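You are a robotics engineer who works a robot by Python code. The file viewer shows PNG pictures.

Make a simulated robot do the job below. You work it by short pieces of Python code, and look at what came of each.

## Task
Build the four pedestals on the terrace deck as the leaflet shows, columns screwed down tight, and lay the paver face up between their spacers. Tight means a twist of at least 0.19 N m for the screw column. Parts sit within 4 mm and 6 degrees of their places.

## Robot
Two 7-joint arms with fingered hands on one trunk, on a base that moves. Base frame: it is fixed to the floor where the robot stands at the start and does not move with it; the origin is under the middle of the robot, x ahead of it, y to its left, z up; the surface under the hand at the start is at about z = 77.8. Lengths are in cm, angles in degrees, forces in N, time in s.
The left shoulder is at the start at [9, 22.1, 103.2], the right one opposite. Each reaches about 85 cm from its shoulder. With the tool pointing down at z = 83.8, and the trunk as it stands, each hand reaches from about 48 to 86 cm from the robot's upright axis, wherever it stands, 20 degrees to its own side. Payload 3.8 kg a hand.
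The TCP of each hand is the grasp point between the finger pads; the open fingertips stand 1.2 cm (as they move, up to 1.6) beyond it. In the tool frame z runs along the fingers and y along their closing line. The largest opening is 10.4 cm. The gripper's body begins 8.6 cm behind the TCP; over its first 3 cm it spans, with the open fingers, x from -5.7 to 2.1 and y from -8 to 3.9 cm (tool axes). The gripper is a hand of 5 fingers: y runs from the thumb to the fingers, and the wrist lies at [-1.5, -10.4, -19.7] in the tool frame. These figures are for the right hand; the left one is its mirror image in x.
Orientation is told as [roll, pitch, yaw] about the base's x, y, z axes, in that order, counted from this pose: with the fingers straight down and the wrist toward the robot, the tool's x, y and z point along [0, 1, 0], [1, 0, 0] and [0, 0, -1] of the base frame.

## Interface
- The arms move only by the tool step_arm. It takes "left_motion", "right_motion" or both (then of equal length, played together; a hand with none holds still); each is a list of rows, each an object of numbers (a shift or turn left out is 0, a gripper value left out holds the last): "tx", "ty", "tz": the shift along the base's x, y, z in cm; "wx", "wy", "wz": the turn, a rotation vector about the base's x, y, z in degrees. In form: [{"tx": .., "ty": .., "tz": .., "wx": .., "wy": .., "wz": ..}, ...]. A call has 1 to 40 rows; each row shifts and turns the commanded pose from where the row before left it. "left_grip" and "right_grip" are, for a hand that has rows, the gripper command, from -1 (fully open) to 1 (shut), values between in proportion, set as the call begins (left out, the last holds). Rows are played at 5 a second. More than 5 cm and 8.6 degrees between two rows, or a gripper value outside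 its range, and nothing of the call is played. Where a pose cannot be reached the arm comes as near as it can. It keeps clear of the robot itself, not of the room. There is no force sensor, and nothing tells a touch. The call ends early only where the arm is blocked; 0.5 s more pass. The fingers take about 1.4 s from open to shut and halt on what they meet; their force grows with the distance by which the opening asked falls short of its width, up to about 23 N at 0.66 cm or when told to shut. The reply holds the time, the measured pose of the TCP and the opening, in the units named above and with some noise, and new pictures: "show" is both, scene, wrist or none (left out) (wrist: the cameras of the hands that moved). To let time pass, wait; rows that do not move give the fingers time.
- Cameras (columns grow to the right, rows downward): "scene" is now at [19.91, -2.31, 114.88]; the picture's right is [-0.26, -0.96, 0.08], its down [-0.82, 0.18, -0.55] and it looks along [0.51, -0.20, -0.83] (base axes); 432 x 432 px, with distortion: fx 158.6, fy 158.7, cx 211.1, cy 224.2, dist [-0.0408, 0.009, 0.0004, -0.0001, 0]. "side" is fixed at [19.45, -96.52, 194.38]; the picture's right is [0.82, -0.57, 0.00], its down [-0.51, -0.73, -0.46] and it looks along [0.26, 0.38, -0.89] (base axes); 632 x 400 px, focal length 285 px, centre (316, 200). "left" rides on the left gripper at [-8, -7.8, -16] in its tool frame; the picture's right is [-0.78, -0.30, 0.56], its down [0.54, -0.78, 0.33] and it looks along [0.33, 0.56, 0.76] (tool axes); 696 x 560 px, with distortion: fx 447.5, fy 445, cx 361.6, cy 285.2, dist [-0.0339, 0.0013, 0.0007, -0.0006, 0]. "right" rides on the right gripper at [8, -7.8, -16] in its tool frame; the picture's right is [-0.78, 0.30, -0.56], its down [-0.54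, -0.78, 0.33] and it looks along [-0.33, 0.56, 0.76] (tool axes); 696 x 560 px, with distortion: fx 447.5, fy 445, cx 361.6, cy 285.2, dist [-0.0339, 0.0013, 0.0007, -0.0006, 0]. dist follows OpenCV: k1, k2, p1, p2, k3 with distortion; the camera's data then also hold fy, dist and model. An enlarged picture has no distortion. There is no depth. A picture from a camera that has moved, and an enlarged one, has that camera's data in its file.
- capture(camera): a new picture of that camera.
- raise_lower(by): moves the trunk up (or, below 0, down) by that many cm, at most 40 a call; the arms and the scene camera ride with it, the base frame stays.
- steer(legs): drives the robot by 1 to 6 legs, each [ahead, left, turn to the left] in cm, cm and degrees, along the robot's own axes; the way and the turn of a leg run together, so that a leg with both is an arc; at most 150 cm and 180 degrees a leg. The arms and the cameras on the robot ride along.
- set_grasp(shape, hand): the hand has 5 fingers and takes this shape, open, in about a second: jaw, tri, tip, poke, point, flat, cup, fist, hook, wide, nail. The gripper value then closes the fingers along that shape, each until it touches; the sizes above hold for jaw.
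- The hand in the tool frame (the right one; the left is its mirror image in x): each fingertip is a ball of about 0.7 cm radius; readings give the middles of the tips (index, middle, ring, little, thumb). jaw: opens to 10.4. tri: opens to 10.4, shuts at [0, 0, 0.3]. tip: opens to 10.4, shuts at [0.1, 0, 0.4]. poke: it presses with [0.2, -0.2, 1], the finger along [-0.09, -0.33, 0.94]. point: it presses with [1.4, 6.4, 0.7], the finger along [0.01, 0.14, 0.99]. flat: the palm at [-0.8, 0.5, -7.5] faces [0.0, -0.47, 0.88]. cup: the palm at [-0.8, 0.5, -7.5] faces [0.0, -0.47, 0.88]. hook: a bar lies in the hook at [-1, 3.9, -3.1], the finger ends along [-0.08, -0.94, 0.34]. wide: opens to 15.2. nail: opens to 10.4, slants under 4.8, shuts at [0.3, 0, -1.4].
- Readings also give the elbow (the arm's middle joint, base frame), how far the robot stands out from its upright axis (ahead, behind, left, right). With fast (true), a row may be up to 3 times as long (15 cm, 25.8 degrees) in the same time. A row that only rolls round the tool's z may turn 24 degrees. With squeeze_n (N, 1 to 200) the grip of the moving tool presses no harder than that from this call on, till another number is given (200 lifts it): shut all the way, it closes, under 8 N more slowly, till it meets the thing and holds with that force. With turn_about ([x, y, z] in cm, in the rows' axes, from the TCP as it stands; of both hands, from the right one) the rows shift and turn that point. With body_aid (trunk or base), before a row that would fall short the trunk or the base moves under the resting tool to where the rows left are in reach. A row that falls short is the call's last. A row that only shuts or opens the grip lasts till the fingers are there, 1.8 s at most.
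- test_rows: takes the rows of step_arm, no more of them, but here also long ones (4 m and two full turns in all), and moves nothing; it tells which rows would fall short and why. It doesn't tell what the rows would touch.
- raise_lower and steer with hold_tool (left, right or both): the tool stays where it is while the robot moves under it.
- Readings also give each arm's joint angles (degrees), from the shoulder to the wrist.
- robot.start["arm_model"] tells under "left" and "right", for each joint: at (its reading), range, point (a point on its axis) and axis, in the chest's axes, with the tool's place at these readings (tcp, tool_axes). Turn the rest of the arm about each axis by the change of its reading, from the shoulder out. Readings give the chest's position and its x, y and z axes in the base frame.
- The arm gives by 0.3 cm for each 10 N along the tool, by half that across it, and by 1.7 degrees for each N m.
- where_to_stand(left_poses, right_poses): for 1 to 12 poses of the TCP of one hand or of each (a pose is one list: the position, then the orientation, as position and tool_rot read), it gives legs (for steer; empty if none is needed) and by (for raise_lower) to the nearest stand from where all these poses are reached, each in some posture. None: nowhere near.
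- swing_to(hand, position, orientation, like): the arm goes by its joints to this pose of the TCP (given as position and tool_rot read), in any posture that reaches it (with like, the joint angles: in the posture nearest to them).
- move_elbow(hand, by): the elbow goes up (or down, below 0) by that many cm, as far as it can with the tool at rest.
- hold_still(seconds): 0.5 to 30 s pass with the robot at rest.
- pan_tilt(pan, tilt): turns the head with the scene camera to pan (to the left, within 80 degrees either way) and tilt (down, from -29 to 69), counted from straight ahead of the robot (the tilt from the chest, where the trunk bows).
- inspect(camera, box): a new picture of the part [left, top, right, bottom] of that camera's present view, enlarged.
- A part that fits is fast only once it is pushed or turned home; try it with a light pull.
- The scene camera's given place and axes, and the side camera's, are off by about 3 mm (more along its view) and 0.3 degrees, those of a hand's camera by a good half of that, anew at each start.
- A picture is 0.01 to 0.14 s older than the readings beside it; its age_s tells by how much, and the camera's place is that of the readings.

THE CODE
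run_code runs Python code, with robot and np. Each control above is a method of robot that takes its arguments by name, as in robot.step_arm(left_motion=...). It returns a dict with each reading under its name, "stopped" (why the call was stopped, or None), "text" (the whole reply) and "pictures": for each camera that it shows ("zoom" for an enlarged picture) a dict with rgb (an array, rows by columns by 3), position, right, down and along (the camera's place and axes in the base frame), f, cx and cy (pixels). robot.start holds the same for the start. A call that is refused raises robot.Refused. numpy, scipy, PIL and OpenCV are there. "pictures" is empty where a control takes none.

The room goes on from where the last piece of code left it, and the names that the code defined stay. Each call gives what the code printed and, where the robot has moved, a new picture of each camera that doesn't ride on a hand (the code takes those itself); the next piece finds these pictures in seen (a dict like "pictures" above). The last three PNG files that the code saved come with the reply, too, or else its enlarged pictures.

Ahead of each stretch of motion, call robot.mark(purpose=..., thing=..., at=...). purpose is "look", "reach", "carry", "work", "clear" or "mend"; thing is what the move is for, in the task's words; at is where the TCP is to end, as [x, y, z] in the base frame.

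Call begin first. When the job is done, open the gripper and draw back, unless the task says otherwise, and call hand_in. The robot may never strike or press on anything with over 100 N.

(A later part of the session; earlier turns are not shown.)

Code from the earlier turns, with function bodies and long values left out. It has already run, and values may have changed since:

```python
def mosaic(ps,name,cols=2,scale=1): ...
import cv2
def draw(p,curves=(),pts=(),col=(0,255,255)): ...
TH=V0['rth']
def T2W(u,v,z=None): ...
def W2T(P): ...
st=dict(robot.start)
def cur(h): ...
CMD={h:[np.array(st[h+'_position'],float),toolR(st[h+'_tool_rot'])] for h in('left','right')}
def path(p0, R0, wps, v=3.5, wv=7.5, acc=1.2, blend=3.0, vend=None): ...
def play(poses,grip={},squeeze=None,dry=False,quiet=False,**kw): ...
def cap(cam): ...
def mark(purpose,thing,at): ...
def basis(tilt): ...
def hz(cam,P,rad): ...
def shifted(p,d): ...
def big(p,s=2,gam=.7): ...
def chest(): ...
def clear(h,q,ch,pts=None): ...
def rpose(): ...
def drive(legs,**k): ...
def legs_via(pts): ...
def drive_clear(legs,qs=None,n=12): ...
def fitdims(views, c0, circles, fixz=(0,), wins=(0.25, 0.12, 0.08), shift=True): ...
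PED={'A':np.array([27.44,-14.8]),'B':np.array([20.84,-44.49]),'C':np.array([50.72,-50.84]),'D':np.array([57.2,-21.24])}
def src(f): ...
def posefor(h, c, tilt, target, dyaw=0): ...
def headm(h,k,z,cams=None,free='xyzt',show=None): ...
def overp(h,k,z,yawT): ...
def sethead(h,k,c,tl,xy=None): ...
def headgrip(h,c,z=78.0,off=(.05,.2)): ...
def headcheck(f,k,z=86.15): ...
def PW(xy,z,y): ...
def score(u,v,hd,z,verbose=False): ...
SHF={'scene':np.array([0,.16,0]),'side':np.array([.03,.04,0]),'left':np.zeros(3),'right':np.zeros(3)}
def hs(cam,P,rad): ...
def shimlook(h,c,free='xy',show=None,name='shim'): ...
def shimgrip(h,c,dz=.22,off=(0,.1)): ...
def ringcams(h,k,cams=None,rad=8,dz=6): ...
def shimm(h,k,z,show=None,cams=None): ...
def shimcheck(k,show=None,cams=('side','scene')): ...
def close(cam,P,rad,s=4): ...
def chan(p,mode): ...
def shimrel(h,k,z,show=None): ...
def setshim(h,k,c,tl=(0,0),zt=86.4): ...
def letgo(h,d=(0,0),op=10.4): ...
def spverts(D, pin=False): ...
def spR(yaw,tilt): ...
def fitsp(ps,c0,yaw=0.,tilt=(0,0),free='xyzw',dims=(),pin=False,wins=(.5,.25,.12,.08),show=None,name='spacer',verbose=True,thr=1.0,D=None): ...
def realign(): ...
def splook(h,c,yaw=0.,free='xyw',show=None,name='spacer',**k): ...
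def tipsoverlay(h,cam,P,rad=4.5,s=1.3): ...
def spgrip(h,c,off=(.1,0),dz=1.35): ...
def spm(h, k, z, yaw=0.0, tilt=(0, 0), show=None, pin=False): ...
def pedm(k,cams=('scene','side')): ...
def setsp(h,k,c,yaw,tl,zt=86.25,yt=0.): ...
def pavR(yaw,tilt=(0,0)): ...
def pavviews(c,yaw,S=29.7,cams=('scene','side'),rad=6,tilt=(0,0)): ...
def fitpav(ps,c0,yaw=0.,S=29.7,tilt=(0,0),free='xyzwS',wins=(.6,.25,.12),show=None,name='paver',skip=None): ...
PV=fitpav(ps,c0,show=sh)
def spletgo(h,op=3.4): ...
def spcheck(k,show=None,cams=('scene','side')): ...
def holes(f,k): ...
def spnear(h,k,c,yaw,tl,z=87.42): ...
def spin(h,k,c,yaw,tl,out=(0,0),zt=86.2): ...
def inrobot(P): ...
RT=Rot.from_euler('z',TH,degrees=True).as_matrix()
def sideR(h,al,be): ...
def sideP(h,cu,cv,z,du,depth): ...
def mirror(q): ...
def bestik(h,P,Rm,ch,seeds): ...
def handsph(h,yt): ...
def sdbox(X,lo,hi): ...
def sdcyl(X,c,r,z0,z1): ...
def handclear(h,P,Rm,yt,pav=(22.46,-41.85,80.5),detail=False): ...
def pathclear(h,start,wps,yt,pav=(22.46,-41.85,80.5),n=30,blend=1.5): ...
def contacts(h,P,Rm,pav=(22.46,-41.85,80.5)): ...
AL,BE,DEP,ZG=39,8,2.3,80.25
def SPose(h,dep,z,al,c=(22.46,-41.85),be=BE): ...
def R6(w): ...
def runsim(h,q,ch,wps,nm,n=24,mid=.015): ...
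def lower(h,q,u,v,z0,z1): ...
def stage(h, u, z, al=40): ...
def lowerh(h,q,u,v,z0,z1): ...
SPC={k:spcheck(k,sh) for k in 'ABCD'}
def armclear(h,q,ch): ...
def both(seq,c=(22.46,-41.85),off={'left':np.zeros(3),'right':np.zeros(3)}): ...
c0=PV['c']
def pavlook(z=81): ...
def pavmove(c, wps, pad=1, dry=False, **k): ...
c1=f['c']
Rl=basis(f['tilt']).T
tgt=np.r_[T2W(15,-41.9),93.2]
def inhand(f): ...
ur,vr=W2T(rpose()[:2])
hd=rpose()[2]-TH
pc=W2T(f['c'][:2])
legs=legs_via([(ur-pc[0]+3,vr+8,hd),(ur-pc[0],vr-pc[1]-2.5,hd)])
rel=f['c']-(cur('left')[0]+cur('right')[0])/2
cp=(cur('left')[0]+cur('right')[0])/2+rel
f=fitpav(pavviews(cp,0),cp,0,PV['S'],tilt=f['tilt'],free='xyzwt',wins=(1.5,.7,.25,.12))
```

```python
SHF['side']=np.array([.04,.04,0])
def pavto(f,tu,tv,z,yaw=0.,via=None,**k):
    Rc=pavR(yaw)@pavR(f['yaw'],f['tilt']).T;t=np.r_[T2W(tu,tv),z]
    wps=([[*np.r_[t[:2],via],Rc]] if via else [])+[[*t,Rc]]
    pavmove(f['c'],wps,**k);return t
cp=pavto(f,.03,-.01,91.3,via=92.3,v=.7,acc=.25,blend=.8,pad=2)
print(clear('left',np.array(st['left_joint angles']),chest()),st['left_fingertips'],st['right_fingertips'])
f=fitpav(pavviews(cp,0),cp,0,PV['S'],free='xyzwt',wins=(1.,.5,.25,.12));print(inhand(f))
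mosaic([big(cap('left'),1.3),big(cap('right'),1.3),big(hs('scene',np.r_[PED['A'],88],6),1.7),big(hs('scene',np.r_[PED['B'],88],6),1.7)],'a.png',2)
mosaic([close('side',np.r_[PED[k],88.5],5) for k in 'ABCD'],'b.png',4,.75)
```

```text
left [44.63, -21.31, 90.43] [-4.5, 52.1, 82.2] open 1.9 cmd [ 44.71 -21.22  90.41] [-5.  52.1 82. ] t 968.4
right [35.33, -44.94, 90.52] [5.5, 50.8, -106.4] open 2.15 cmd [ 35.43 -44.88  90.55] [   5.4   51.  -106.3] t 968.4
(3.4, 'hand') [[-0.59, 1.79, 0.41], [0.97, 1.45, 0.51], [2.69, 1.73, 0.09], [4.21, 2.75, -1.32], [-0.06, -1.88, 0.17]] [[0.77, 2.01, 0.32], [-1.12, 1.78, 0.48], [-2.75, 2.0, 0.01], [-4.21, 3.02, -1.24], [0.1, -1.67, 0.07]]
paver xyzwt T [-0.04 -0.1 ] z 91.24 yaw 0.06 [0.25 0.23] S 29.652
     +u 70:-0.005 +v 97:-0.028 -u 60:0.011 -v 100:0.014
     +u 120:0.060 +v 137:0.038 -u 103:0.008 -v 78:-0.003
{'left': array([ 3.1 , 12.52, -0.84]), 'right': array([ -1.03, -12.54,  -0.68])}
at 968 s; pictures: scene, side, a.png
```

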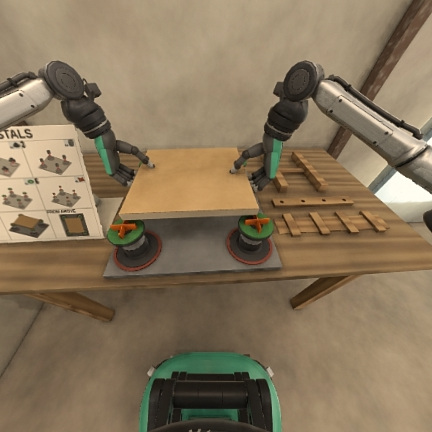

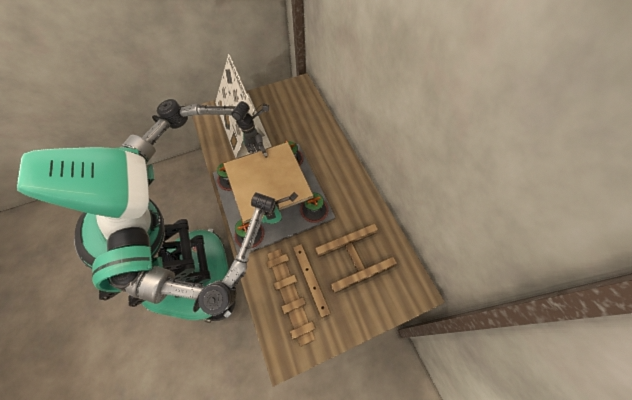

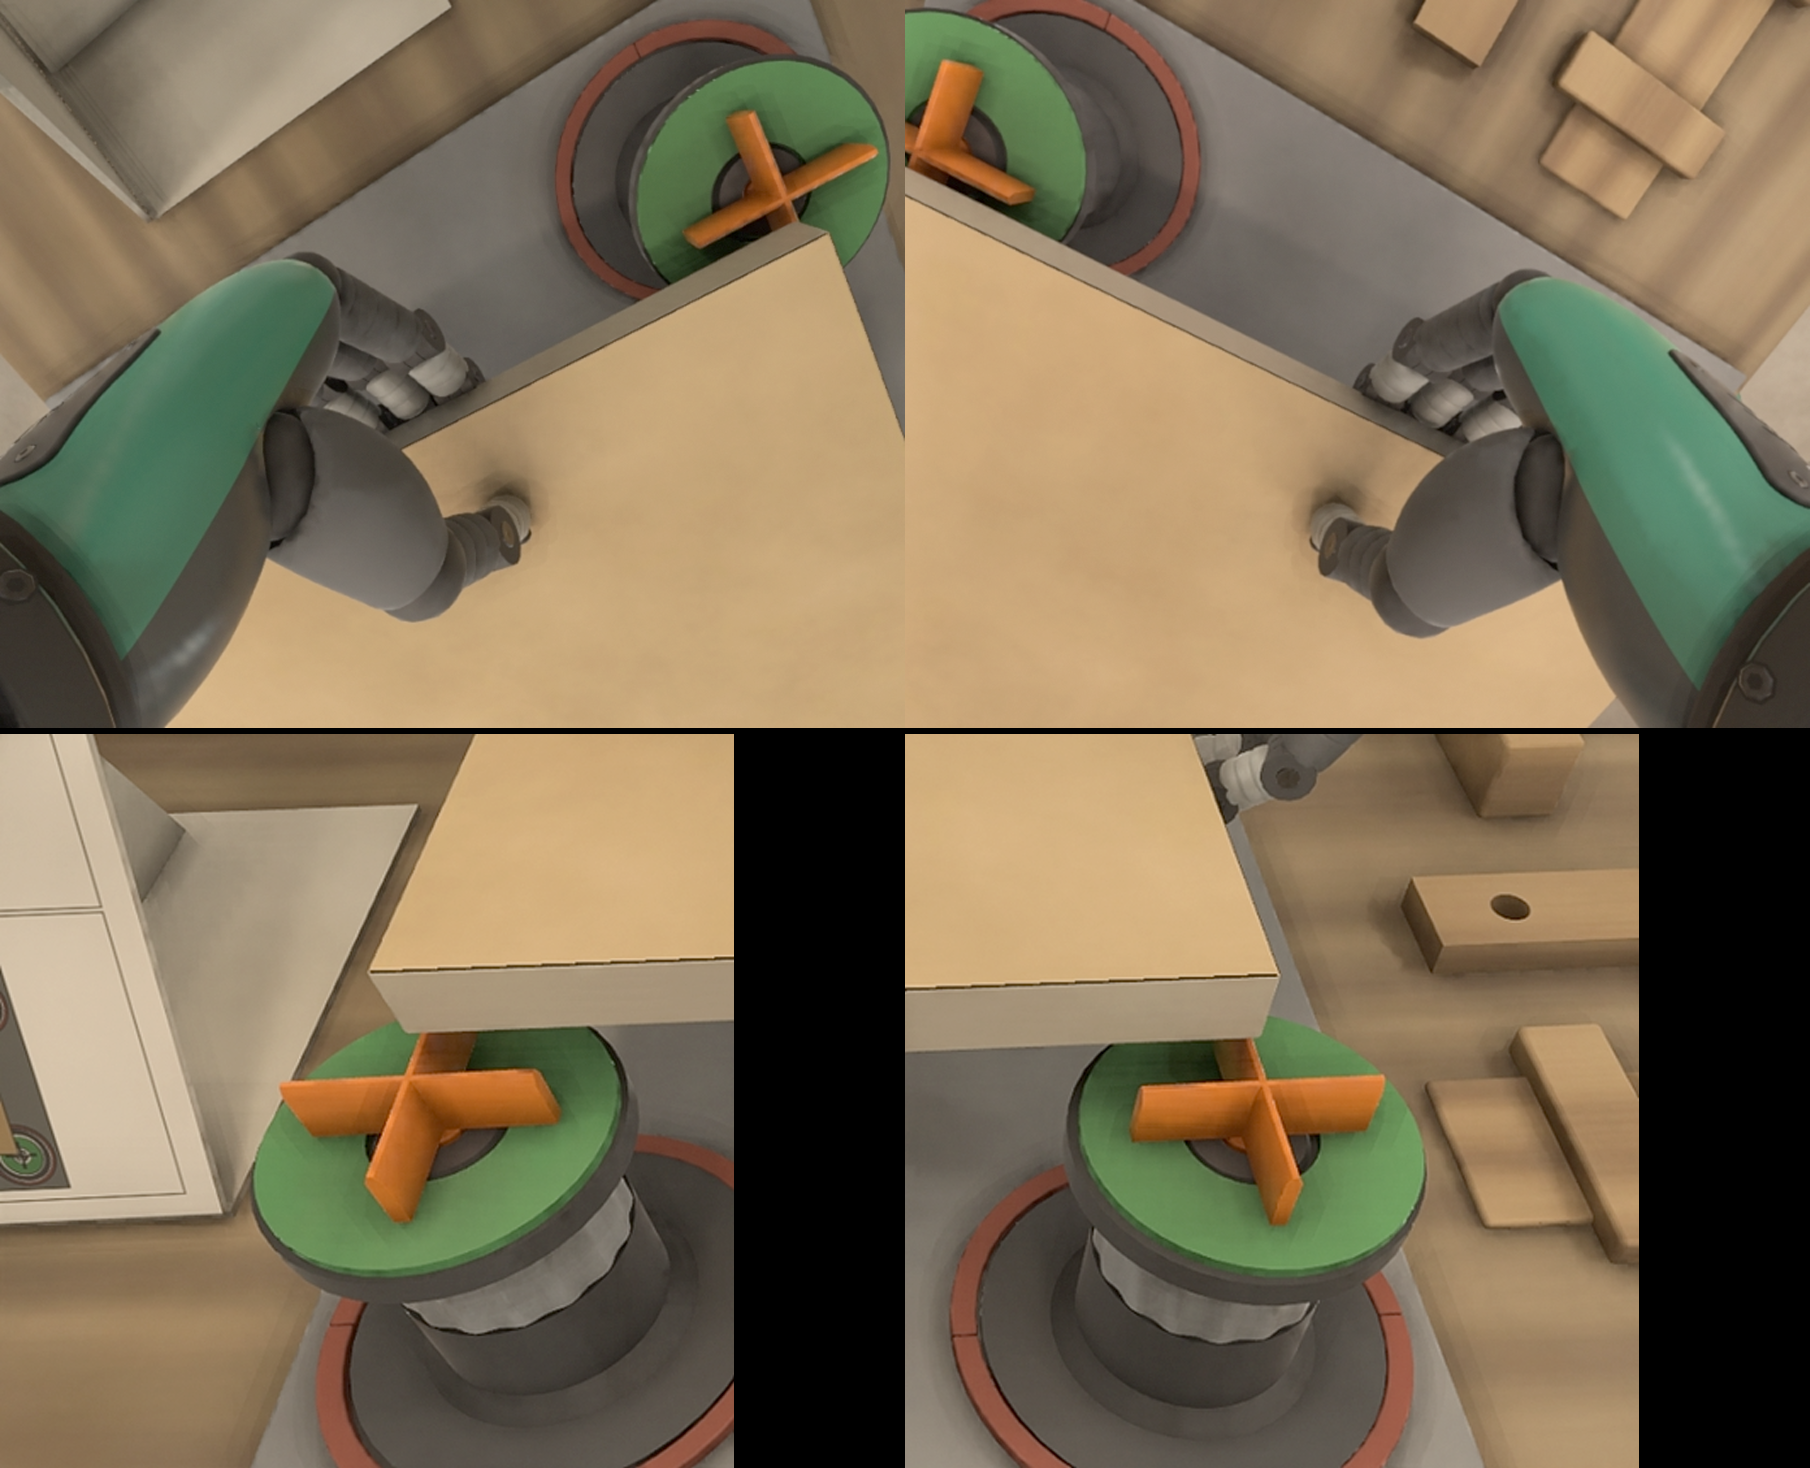

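```python
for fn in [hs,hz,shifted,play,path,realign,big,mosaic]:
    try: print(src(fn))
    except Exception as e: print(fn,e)
print(SHF,SPC,PED)
ims=[]
for k in 'ABCD':
    ims.append(hs('side',np.r_[PED[k],89],5))
mosaic([big(p,1.2) for p in ims],'a.png',2)
```

```text
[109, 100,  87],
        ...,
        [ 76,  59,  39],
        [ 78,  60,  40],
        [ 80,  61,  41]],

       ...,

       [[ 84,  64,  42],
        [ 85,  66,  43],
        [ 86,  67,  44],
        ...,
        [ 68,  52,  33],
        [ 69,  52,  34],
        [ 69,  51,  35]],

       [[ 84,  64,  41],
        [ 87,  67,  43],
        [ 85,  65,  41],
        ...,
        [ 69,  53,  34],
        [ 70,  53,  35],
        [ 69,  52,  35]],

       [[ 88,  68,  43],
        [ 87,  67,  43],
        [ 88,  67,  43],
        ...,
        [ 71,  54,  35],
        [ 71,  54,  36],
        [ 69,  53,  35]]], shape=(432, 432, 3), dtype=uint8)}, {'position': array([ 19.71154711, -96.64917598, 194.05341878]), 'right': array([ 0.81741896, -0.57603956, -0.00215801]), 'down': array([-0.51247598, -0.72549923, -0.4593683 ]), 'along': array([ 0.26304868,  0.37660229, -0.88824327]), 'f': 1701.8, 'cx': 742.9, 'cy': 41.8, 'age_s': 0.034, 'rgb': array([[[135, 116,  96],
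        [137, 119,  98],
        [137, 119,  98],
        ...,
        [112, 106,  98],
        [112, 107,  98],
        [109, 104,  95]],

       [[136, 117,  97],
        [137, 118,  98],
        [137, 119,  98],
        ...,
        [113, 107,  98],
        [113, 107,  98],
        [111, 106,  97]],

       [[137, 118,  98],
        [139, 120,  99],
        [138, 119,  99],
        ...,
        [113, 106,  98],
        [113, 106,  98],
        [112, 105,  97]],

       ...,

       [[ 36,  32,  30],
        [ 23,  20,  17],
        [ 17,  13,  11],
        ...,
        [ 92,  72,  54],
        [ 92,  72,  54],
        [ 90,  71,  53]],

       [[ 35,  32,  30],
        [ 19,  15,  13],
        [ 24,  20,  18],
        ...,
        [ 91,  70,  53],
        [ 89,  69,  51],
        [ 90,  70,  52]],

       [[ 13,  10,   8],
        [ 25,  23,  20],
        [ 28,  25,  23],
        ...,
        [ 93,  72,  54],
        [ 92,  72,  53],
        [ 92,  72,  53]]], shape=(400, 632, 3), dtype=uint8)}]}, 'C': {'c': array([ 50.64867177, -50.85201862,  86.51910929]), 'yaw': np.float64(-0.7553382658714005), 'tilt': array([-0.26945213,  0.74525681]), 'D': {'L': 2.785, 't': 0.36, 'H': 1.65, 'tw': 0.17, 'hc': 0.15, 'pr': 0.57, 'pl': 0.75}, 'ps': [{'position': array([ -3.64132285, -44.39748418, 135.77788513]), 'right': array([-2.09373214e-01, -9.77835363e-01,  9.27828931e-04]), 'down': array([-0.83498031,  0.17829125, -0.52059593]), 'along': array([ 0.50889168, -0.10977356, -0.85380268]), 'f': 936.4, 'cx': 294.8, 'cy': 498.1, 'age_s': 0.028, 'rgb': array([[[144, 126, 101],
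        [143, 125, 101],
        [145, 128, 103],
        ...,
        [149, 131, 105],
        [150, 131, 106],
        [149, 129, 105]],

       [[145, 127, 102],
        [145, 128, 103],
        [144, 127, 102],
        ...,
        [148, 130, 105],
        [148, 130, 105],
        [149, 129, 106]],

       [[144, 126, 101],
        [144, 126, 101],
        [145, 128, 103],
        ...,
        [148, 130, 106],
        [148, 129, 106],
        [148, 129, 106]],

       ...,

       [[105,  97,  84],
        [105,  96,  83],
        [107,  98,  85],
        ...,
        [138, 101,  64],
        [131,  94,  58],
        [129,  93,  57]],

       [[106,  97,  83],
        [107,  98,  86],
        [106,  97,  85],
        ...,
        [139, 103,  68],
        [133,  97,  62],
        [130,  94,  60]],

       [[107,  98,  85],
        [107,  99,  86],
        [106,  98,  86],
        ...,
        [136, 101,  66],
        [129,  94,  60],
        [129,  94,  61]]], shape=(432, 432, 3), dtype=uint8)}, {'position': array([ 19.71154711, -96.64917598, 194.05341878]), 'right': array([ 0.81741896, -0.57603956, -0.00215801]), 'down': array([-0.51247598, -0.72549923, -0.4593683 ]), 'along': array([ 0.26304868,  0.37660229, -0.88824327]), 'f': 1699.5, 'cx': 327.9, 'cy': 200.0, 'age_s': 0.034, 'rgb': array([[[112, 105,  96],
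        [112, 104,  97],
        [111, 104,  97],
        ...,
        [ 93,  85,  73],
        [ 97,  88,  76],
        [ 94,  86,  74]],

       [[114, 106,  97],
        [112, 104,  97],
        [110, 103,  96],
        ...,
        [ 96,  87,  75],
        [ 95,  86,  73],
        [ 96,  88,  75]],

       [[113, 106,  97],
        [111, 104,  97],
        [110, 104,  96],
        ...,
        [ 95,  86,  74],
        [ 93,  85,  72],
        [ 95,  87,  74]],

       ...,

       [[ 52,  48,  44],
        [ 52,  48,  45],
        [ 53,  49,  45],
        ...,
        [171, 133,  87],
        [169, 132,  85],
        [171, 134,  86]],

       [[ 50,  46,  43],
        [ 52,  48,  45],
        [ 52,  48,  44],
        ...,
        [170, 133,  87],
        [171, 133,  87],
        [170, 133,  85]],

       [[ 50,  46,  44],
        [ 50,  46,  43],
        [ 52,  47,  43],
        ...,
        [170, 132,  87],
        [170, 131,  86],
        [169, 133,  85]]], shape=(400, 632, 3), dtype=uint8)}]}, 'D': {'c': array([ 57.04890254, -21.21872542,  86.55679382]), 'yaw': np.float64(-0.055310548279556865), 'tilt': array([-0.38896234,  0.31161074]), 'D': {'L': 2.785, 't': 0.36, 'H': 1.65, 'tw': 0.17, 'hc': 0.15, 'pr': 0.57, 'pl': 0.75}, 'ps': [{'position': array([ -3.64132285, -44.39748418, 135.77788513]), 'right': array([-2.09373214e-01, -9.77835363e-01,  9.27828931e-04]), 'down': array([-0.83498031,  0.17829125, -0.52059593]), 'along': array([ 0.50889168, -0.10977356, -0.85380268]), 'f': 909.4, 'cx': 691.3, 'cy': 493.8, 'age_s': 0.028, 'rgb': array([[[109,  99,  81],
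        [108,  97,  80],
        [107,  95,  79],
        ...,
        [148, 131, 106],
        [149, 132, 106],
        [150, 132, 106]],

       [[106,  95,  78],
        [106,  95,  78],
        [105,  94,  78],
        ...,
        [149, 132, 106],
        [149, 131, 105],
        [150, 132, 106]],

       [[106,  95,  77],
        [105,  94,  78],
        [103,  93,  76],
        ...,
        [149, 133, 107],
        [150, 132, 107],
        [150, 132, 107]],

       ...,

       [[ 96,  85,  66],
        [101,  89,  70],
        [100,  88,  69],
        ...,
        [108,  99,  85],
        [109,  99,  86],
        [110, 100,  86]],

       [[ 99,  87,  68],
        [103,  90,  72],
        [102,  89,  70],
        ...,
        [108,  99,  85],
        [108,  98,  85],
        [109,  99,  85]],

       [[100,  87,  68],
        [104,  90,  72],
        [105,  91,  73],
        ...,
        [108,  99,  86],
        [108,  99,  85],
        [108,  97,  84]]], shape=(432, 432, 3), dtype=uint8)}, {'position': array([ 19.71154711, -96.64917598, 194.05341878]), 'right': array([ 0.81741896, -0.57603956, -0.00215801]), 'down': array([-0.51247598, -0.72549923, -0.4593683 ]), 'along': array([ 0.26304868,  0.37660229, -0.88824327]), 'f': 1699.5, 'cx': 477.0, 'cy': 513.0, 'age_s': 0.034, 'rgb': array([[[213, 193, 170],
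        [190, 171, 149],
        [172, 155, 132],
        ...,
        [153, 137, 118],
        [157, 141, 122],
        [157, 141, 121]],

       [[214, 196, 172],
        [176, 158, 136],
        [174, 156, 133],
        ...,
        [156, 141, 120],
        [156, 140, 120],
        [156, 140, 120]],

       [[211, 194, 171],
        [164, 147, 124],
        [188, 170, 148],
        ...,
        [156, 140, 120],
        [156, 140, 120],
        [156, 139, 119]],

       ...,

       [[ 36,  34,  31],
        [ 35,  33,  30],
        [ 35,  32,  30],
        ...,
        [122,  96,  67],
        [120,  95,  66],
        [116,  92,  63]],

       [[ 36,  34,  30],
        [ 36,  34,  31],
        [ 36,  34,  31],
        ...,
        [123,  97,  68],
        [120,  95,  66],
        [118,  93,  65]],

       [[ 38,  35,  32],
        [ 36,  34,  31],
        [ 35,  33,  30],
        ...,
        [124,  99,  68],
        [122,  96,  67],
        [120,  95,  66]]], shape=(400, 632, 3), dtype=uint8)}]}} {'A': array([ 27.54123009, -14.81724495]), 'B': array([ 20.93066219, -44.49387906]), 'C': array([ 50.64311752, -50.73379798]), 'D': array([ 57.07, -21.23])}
at 968 s; pictures: a.png
```

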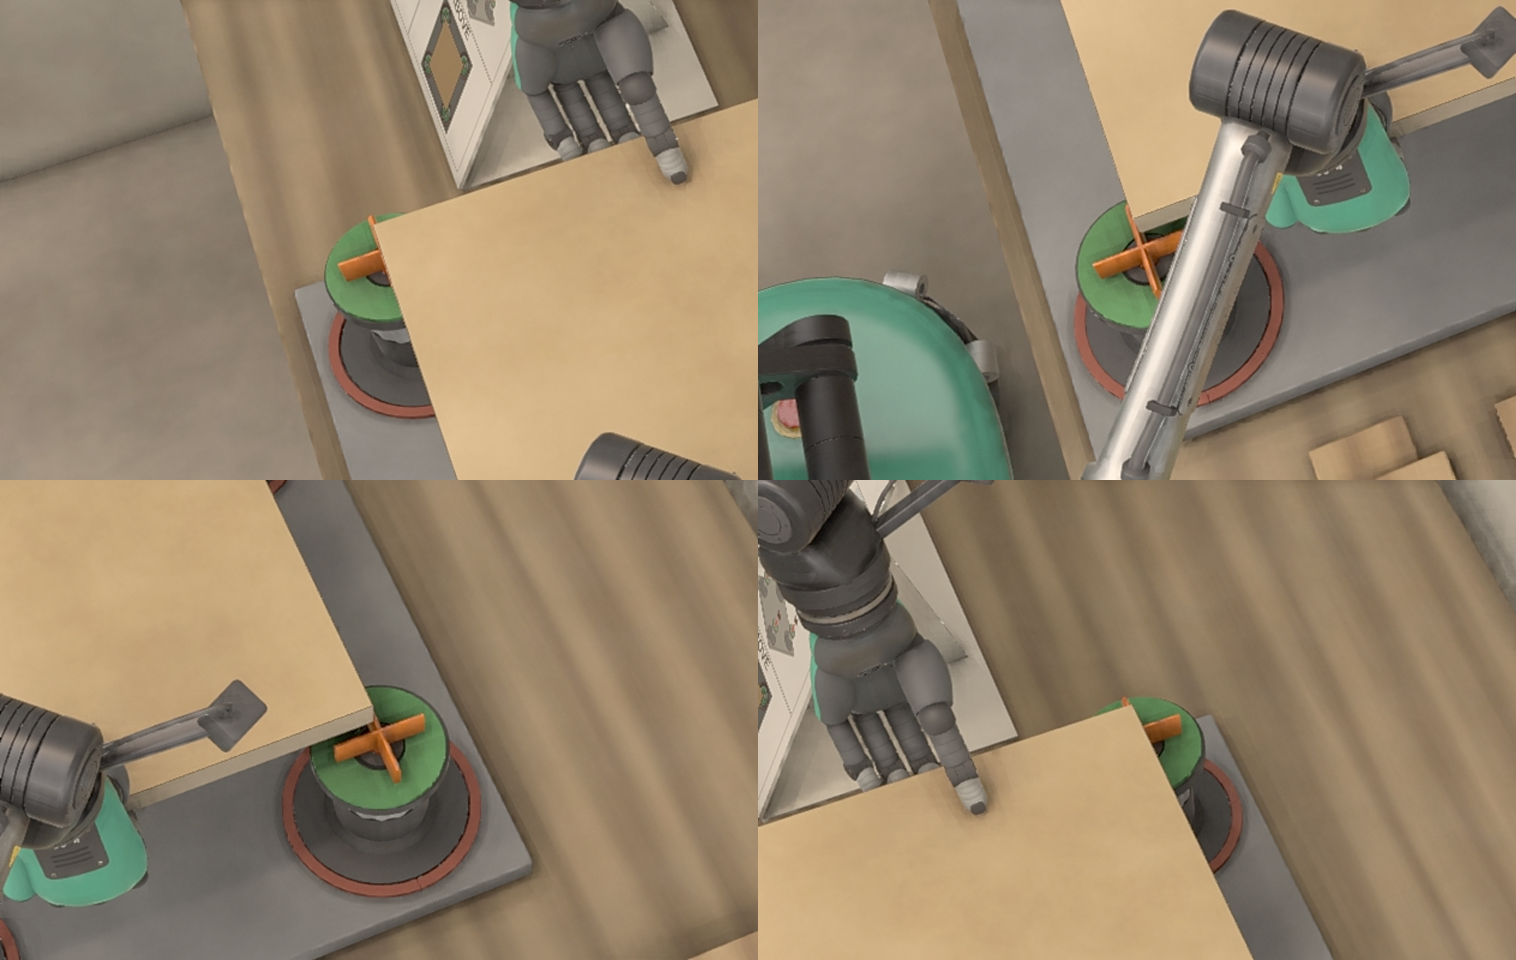

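```python
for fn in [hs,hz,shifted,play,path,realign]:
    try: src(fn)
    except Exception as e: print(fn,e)
print(SHF)
for k in SPC: print(k,SPC[k]['c'].round(2),W2T(SPC[k]['c'][:2]).round(2),round(SPC[k]['yaw'],2))
```

```text
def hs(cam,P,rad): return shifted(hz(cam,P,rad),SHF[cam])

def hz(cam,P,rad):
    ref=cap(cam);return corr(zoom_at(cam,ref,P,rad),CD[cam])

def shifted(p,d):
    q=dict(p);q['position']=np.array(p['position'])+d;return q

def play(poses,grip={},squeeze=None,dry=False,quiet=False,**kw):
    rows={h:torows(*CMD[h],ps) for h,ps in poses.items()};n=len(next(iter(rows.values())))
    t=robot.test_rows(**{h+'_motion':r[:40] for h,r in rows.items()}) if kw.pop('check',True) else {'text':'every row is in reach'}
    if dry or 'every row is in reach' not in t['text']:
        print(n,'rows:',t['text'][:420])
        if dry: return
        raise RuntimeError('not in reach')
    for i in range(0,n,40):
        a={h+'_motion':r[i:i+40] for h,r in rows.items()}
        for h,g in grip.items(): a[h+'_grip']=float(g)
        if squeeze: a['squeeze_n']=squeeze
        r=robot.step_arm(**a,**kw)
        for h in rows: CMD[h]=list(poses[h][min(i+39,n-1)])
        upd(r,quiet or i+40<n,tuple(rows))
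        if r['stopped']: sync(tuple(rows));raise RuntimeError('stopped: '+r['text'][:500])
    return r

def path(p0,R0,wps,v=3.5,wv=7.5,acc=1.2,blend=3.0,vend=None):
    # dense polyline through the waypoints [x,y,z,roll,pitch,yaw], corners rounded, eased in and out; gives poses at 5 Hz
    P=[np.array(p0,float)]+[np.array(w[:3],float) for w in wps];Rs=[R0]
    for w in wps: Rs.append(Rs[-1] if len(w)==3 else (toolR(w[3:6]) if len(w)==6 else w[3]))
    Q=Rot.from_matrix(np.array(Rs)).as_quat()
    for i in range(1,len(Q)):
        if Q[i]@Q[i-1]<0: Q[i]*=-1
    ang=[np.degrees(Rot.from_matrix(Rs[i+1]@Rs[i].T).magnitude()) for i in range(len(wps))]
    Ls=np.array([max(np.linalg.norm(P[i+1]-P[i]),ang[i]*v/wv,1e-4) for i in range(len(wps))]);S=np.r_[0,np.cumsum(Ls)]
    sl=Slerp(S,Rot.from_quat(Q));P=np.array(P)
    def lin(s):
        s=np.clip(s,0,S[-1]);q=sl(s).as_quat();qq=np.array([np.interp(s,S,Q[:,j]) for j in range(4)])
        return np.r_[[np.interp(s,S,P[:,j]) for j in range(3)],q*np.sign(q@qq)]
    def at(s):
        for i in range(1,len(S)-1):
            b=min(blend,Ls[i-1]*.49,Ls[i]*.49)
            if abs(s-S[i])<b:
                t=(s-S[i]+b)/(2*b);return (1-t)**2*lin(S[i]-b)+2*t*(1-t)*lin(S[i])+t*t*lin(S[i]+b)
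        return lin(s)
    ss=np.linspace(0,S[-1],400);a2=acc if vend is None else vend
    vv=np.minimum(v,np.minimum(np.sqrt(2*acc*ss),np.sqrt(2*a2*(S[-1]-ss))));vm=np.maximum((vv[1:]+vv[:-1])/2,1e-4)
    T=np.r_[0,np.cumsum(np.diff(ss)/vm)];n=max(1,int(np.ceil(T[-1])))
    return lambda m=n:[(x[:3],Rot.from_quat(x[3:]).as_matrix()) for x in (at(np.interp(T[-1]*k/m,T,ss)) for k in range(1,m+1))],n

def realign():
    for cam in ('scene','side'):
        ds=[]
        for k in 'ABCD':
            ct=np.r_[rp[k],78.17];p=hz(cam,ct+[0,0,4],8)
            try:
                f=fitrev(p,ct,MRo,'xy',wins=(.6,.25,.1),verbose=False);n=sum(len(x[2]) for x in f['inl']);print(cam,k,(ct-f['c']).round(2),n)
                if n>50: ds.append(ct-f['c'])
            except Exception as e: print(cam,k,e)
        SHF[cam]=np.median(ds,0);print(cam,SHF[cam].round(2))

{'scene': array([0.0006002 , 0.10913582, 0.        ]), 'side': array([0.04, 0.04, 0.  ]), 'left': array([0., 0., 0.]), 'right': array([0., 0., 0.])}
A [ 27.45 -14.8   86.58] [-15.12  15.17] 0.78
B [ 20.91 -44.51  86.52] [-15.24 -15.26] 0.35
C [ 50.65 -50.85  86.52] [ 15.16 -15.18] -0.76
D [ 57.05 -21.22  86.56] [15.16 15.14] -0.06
at 968 s; pictures: none, as the robot has not moved
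```

```python
def spoffs(show=None,cams={'scene':'AB','side':'ABCD','left':'AD','right':'BC'}):
    out={}
    for cam,ks in cams.items():
        for k in ks:
            c=SPC[k]['c'].copy();c[2]=86.53
            try:
                p=hs(cam,c+[0,0,1],5)
                g=fitsp([p],c,yaw=SPC[k]['yaw'],free='xy',wins=(.35,.2,.1,.08),show=show,name=cam+' '+k)
                d=g['c']-c;out[cam,k]=d;print('      d in T',(d@RT).round(2))
            except Exception as e: print(cam,k,'no',str(e)[:60])
    return out
sh=[];o=spoffs(sh)
mosaic(sh,'a.png',4,.7)
```

```text
scene A xy [ 27.44 -14.79  86.53] yaw 0.8   139/139:0.005
      d in T [-0.02  0.    0.  ]
scene B xy [ 20.89 -44.45  86.53] yaw 0.3   127/127:0.004
      d in T [-0.03  0.05  0.  ]
side A xy [ 27.42 -14.7   86.53] yaw 0.8   72/72:0.007
      d in T [-0.05  0.08  0.  ]
side B xy [ 20.92 -44.49  86.53] yaw 0.3   115/116:0.004
      d in T [0.01 0.02 0.  ]
side C xy [ 50.65 -50.88  86.53] yaw -0.8   132/133:0.005
      d in T [ 0.01 -0.02  0.  ]
side D xy [ 57.09 -21.17  86.53] yaw -0.1   37/37:0.001
      d in T [0.03 0.06 0.  ]
left A xy [ 27.45 -14.8   86.53] yaw 0.8   0/0:0.000
      d in T [0. 0. 0.]
left D xy [ 57.15 -21.38  86.53] yaw -0.1   139/142:-0.006
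      d in T [ 0.13 -0.14  0.  ]
right B xy [ 20.91 -44.51  86.53] yaw 0.3   0/0:0.000
      d in T [0. 0. 0.]
right C xy [ 50.78 -50.92  86.53] yaw -0.8   110/113:0.001
      d in T [ 0.14 -0.04  0.  ]
at 968 s; pictures: a.png
```

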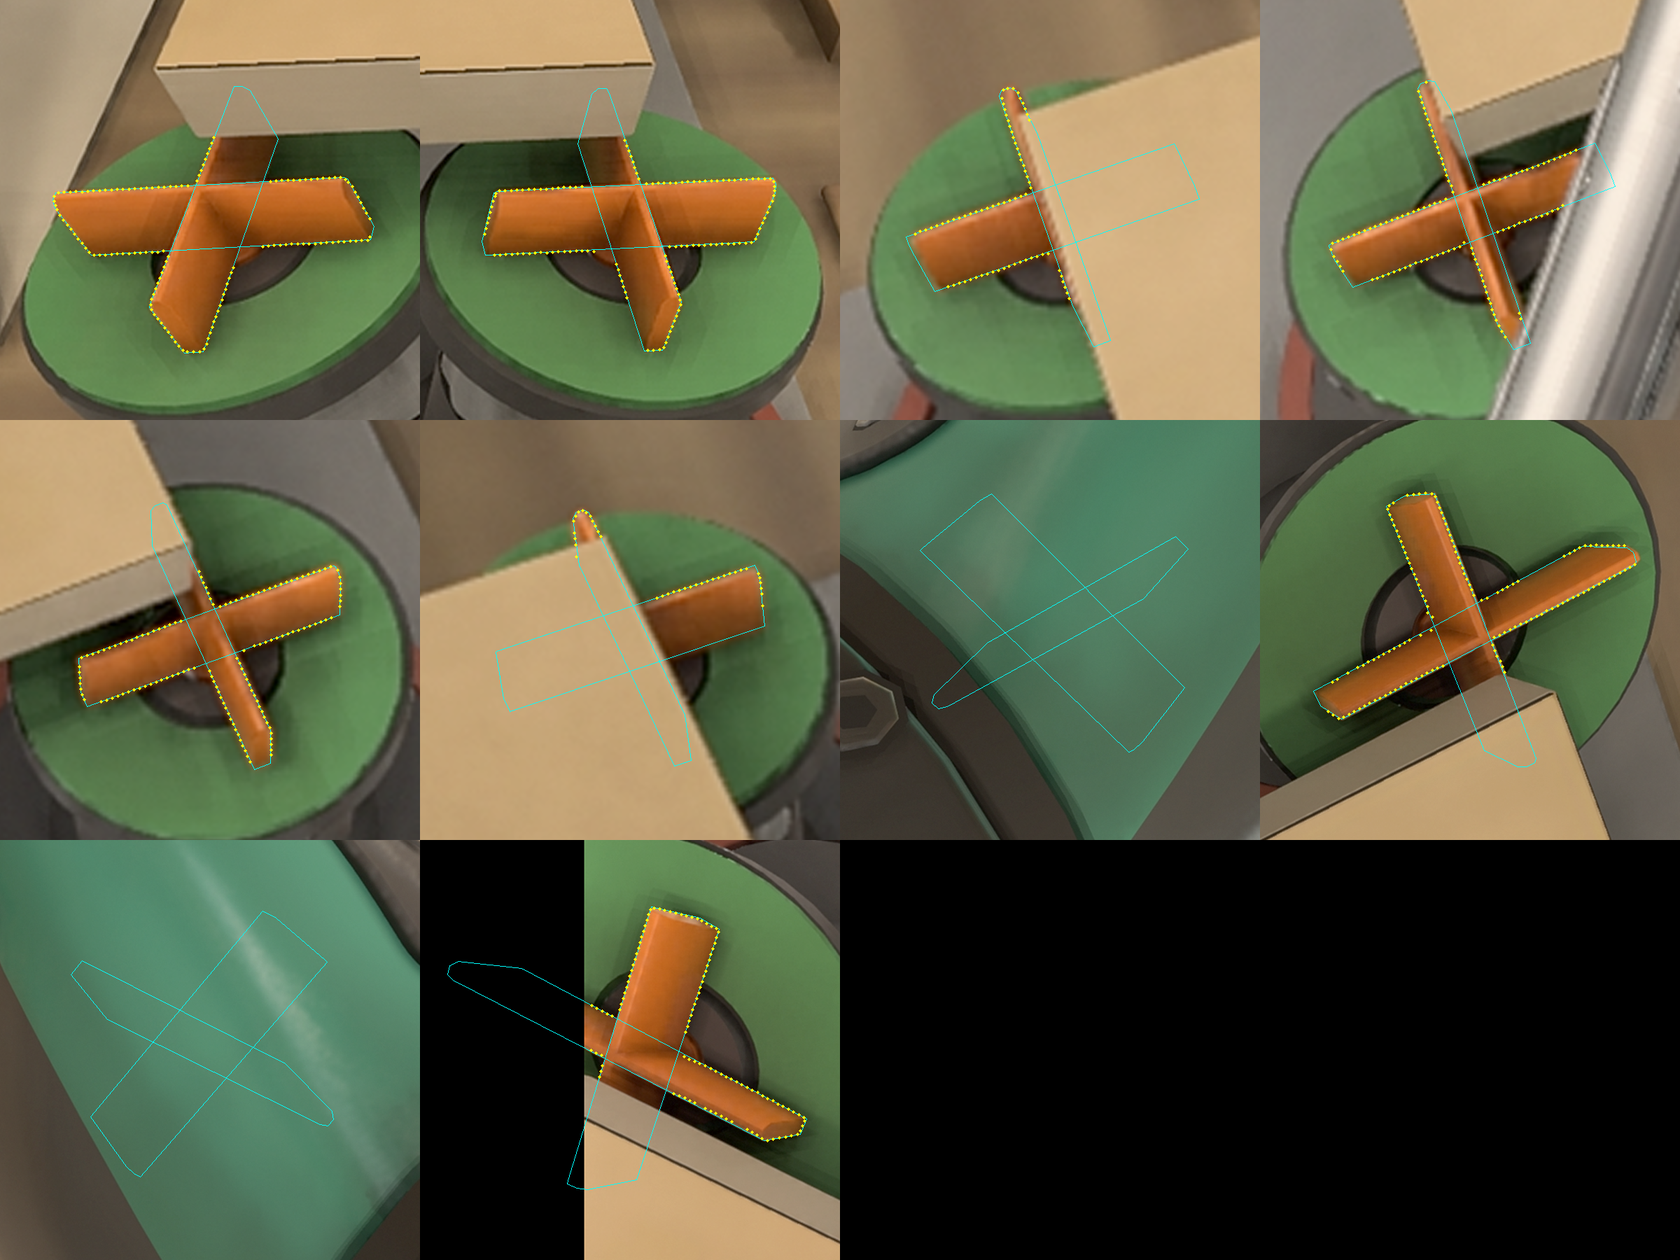

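```python
SG={'A':(-1,1),'B':(-1,-1),'C':(1,-1),'D':(1,1)}
def spoffs(show=None,cams={'scene':'AB','side':'ABCD','left':'D','right':'C'},vb=False):
    out={}
    for cam,ks in cams.items():
        for k in ks:
            c=SPC[k]['c'].copy();c[2]=86.53
            try:
                p=hs(cam,c+[0,0,1],5)
                g=fitsp([p],c,yaw=SPC[k]['yaw'],free='xy',wins=(.35,.2,.1,.08),show=show,name=cam+' '+k,verbose=vb)
                out[cam,k]=g['c']-c
            except Exception as e: print(cam,k,'no',str(e)[:60])
    print({a+b:tuple((d@RT)[:2].round(2).tolist()) for (a,b),d in out.items()})
    return out
def pavfit(f0,o,show=None,free='xyzwt',wins=(.4,.2,.1),hand=True):
    Rm=pavR(f0['yaw'],f0['tilt']);ps=[]
    for cam in ('scene','side')+(('left','right') if hand else ()):
        ds=[d for (c_,k),d in o.items() if c_==cam]
        for k,(a,b) in SG.items():
            if cam in('left','right') and (cam,k) not in o: continue
            d=np.mean(ds,0) if cam=='side' else o.get((cam,k),np.mean(ds,0))
            ps.append(shifted(hs(cam,f0['c']+Rm@[a*12.5,b*12.5,0],6),-d))
    g=fitpav(ps,f0['c'],f0['yaw'],29.652,f0['tilt'],free,wins,show);g.pop('ps');return g
f.pop('ps',None)
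o=spoffs();sh=[];f1=pavfit(f,o,sh);f2=pavfit(f,o,None,hand=False)
mosaic([big(s,1) if False else s for s in sh],'b.png',4,.7)
```

```text
{'sceneA': (-0.02, 0.0), 'sceneB': (-0.03, 0.05), 'sideA': (-0.05, 0.08), 'sideB': (0.01, 0.02), 'sideC': (0.01, -0.02), 'sideD': (0.03, 0.06), 'leftD': (0.13, -0.14), 'rightC': (0.14, -0.04)}
paver xyzwt T [-0.04 -0.13] z 91.26 yaw 0.06 [0.23 0.21] S 29.652
     +u 59:-0.004 +v 90:-0.025 -u 55:0.015 -v 95:0.018
     +u 102:0.045 +v 135:0.021 -u 100:0.012 -v 76:0.010
     +u 15:0.078 +v 37:-0.002
     -v 46:-0.023
paver xyzwt T [-0.04 -0.14] z 91.26 yaw 0.07 [0.24 0.21] S 29.652
     +u 56:-0.005 +v 90:-0.022 -u 55:0.015 -v 95:0.014
     +u 102:0.045 +v 133:0.022 -u 100:0.011 -v 76:0.004
at 968 s; pictures: b.png
```

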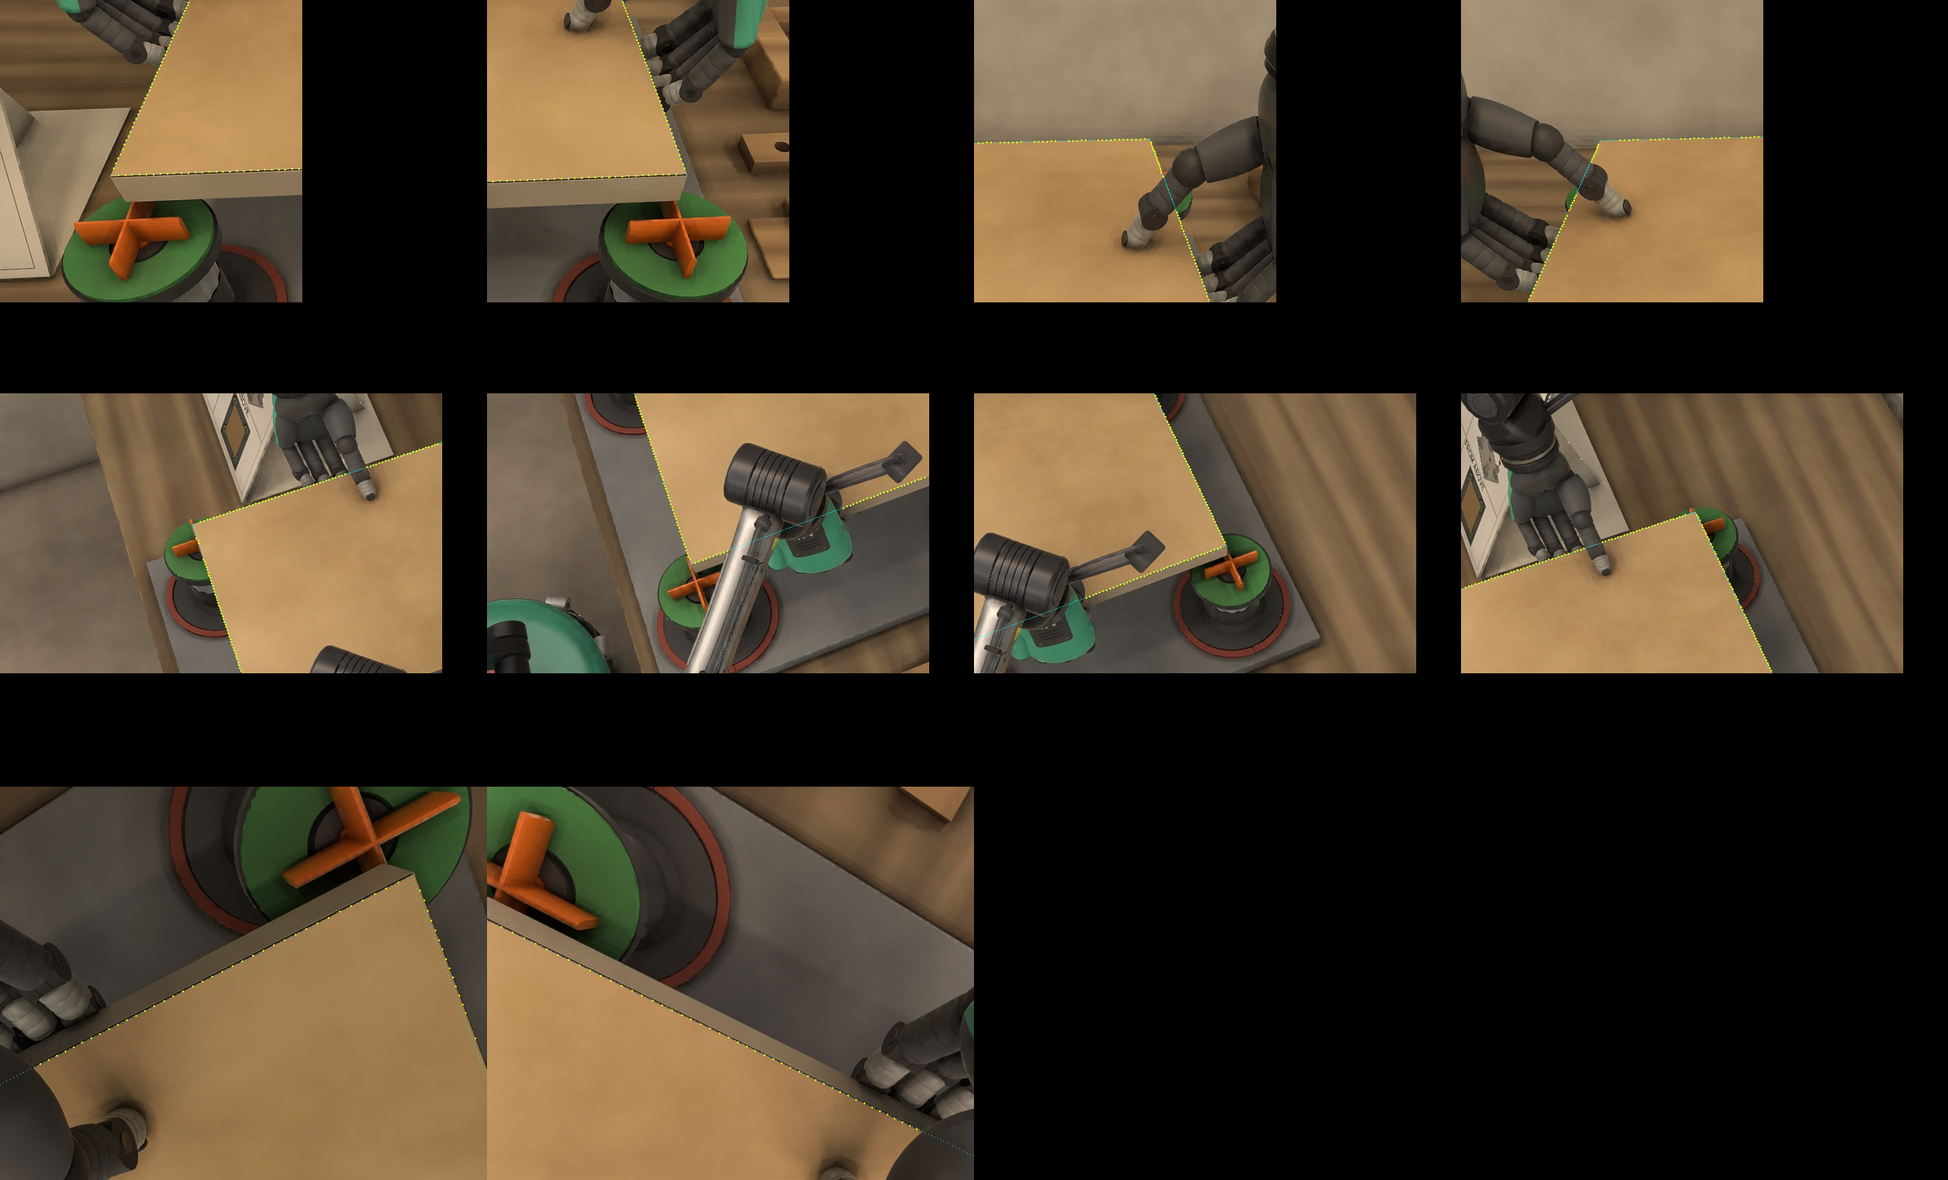

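```python
robot.mark(purpose='carry',thing='paver',at=[float(x) for x in cur('right')[0]+[0,0,-2.8]])
f=f1
t=pavto(f,0.0,-0.01,90.5,0.,v=.5,acc=.4,pad=1)
f=dict(c=t,yaw=0.,tilt=np.zeros(2),S=29.652)
o=spoffs();f1=pavfit(f,o);print(inhand(f1))
```

```text
left [44.85, -21.21, 89.78] [-5.5, 52.2, 81.4] open 1.9 cmd [ 44.79 -21.12  89.62] [-5.4 52.3 81.7] t 970.0
right [35.53, -44.88, 89.8] [5.6, 50.8, -106.4] open 2.15 cmd [ 35.48 -44.77  89.83] [   5.8   50.9 -106. ] t 970.0
{'sceneA': (-0.02, 0.0), 'sceneB': (-0.04, 0.05), 'sideA': (-0.02, 0.09), 'sideB': (0.01, 0.03), 'sideC': (0.01, -0.03), 'sideD': (0.03, 0.06), 'leftD': (0.15, -0.14), 'rightC': (0.21, -0.11)}
paver xyzwt T [ 0.07 -0.01] z 90.56 yaw -0.14 [ 0.03 -0.05] S 29.652
     +u 59:-0.005 +v 92:-0.021 -u 55:0.013 -v 96:0.011
     +u 102:0.045 +v 137:0.014 -u 108:0.009 -v 77:0.007
     +u 13:0.077 +v 37:-0.006
     -v 46:-0.030
{'left': array([ 3.13, 12.59, -0.79]), 'right': array([ -0.91, -12.52,  -0.75])}
at 970 s; pictures: scene, side, 2352_zoom.png, 2354_zoom.png, 2356_zoom.png
```

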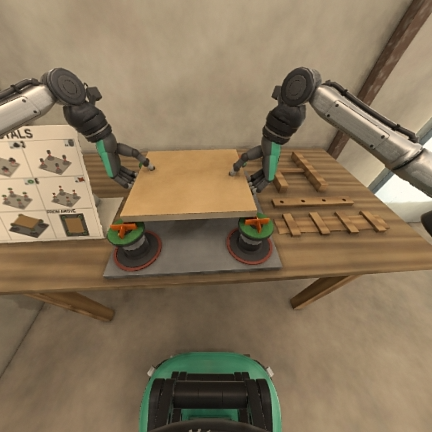

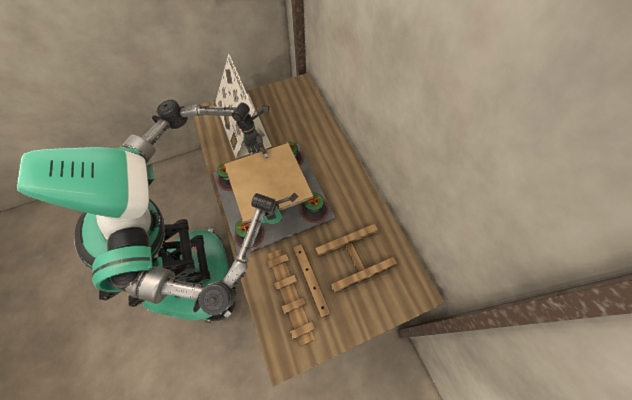

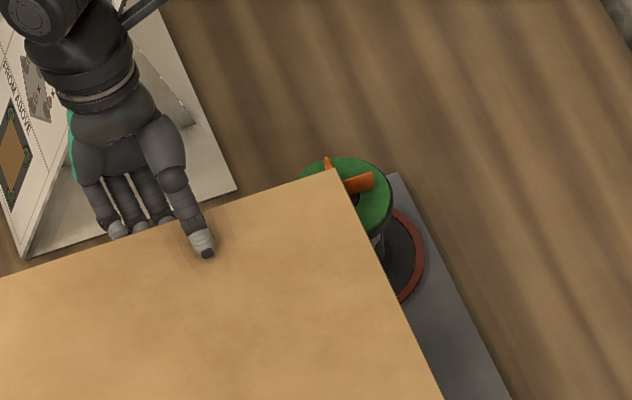

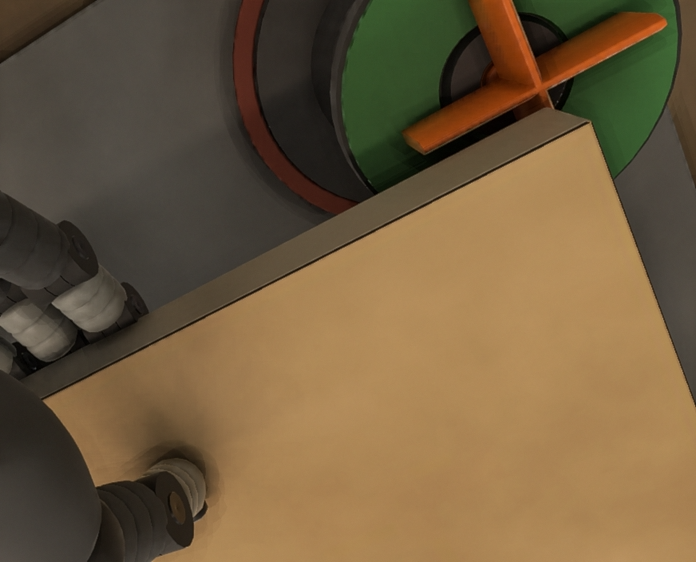

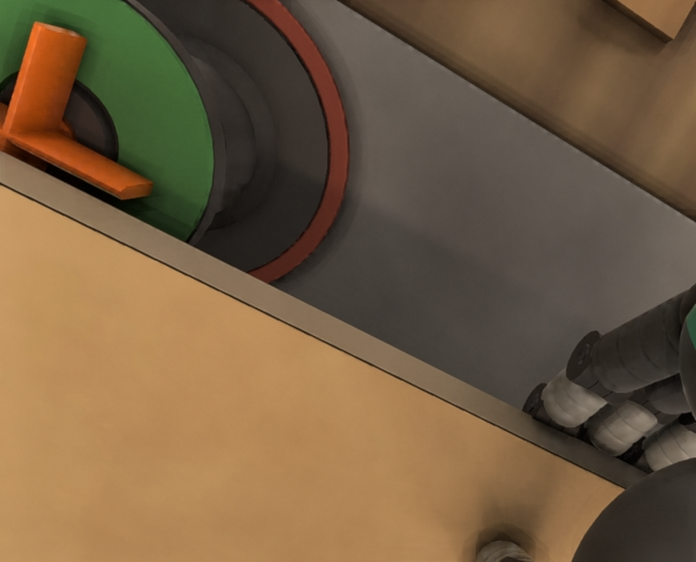

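```python
def pavbox(f,SB=29.72,th=2.0):
    Rm=pavR(f['yaw'],f['tilt']);C=[]
    for dz in (0,-th):
        for n in ([1,0],[0,1],[-1,0],[0,-1]):
            s=np.linspace(-SB/2,SB/2,400);C.append(f['c']+np.c_[n[0]*SB/2-n[1]*s,n[1]*SB/2+n[0]*s,s*0+dz]@Rm.T)
    return C
def cornerpics(f,o,which=(('scene','A'),('scene','B'),('side','B'),('side','C'),('left','D'),('right','C')),over=True):
    ims=[]
    for cam,k in which:
        p=shifted(hs(cam,SPC[k]['c']+[0,0,2],3.5),-o[cam,k])
        im=draw(p,pavbox(f) if over else [],[]);im=np.array(im if not isinstance(im,dict) else im['rgb'])
        ims.append(cv2.resize(im,None,fx=620/im.shape[0],fy=620/im.shape[0],interpolation=cv2.INTER_CUBIC))
    return ims
mosaic(cornerpics(f1,o),'a.png',3,.65)
```

```text
at 970 s; pictures: a.png
```

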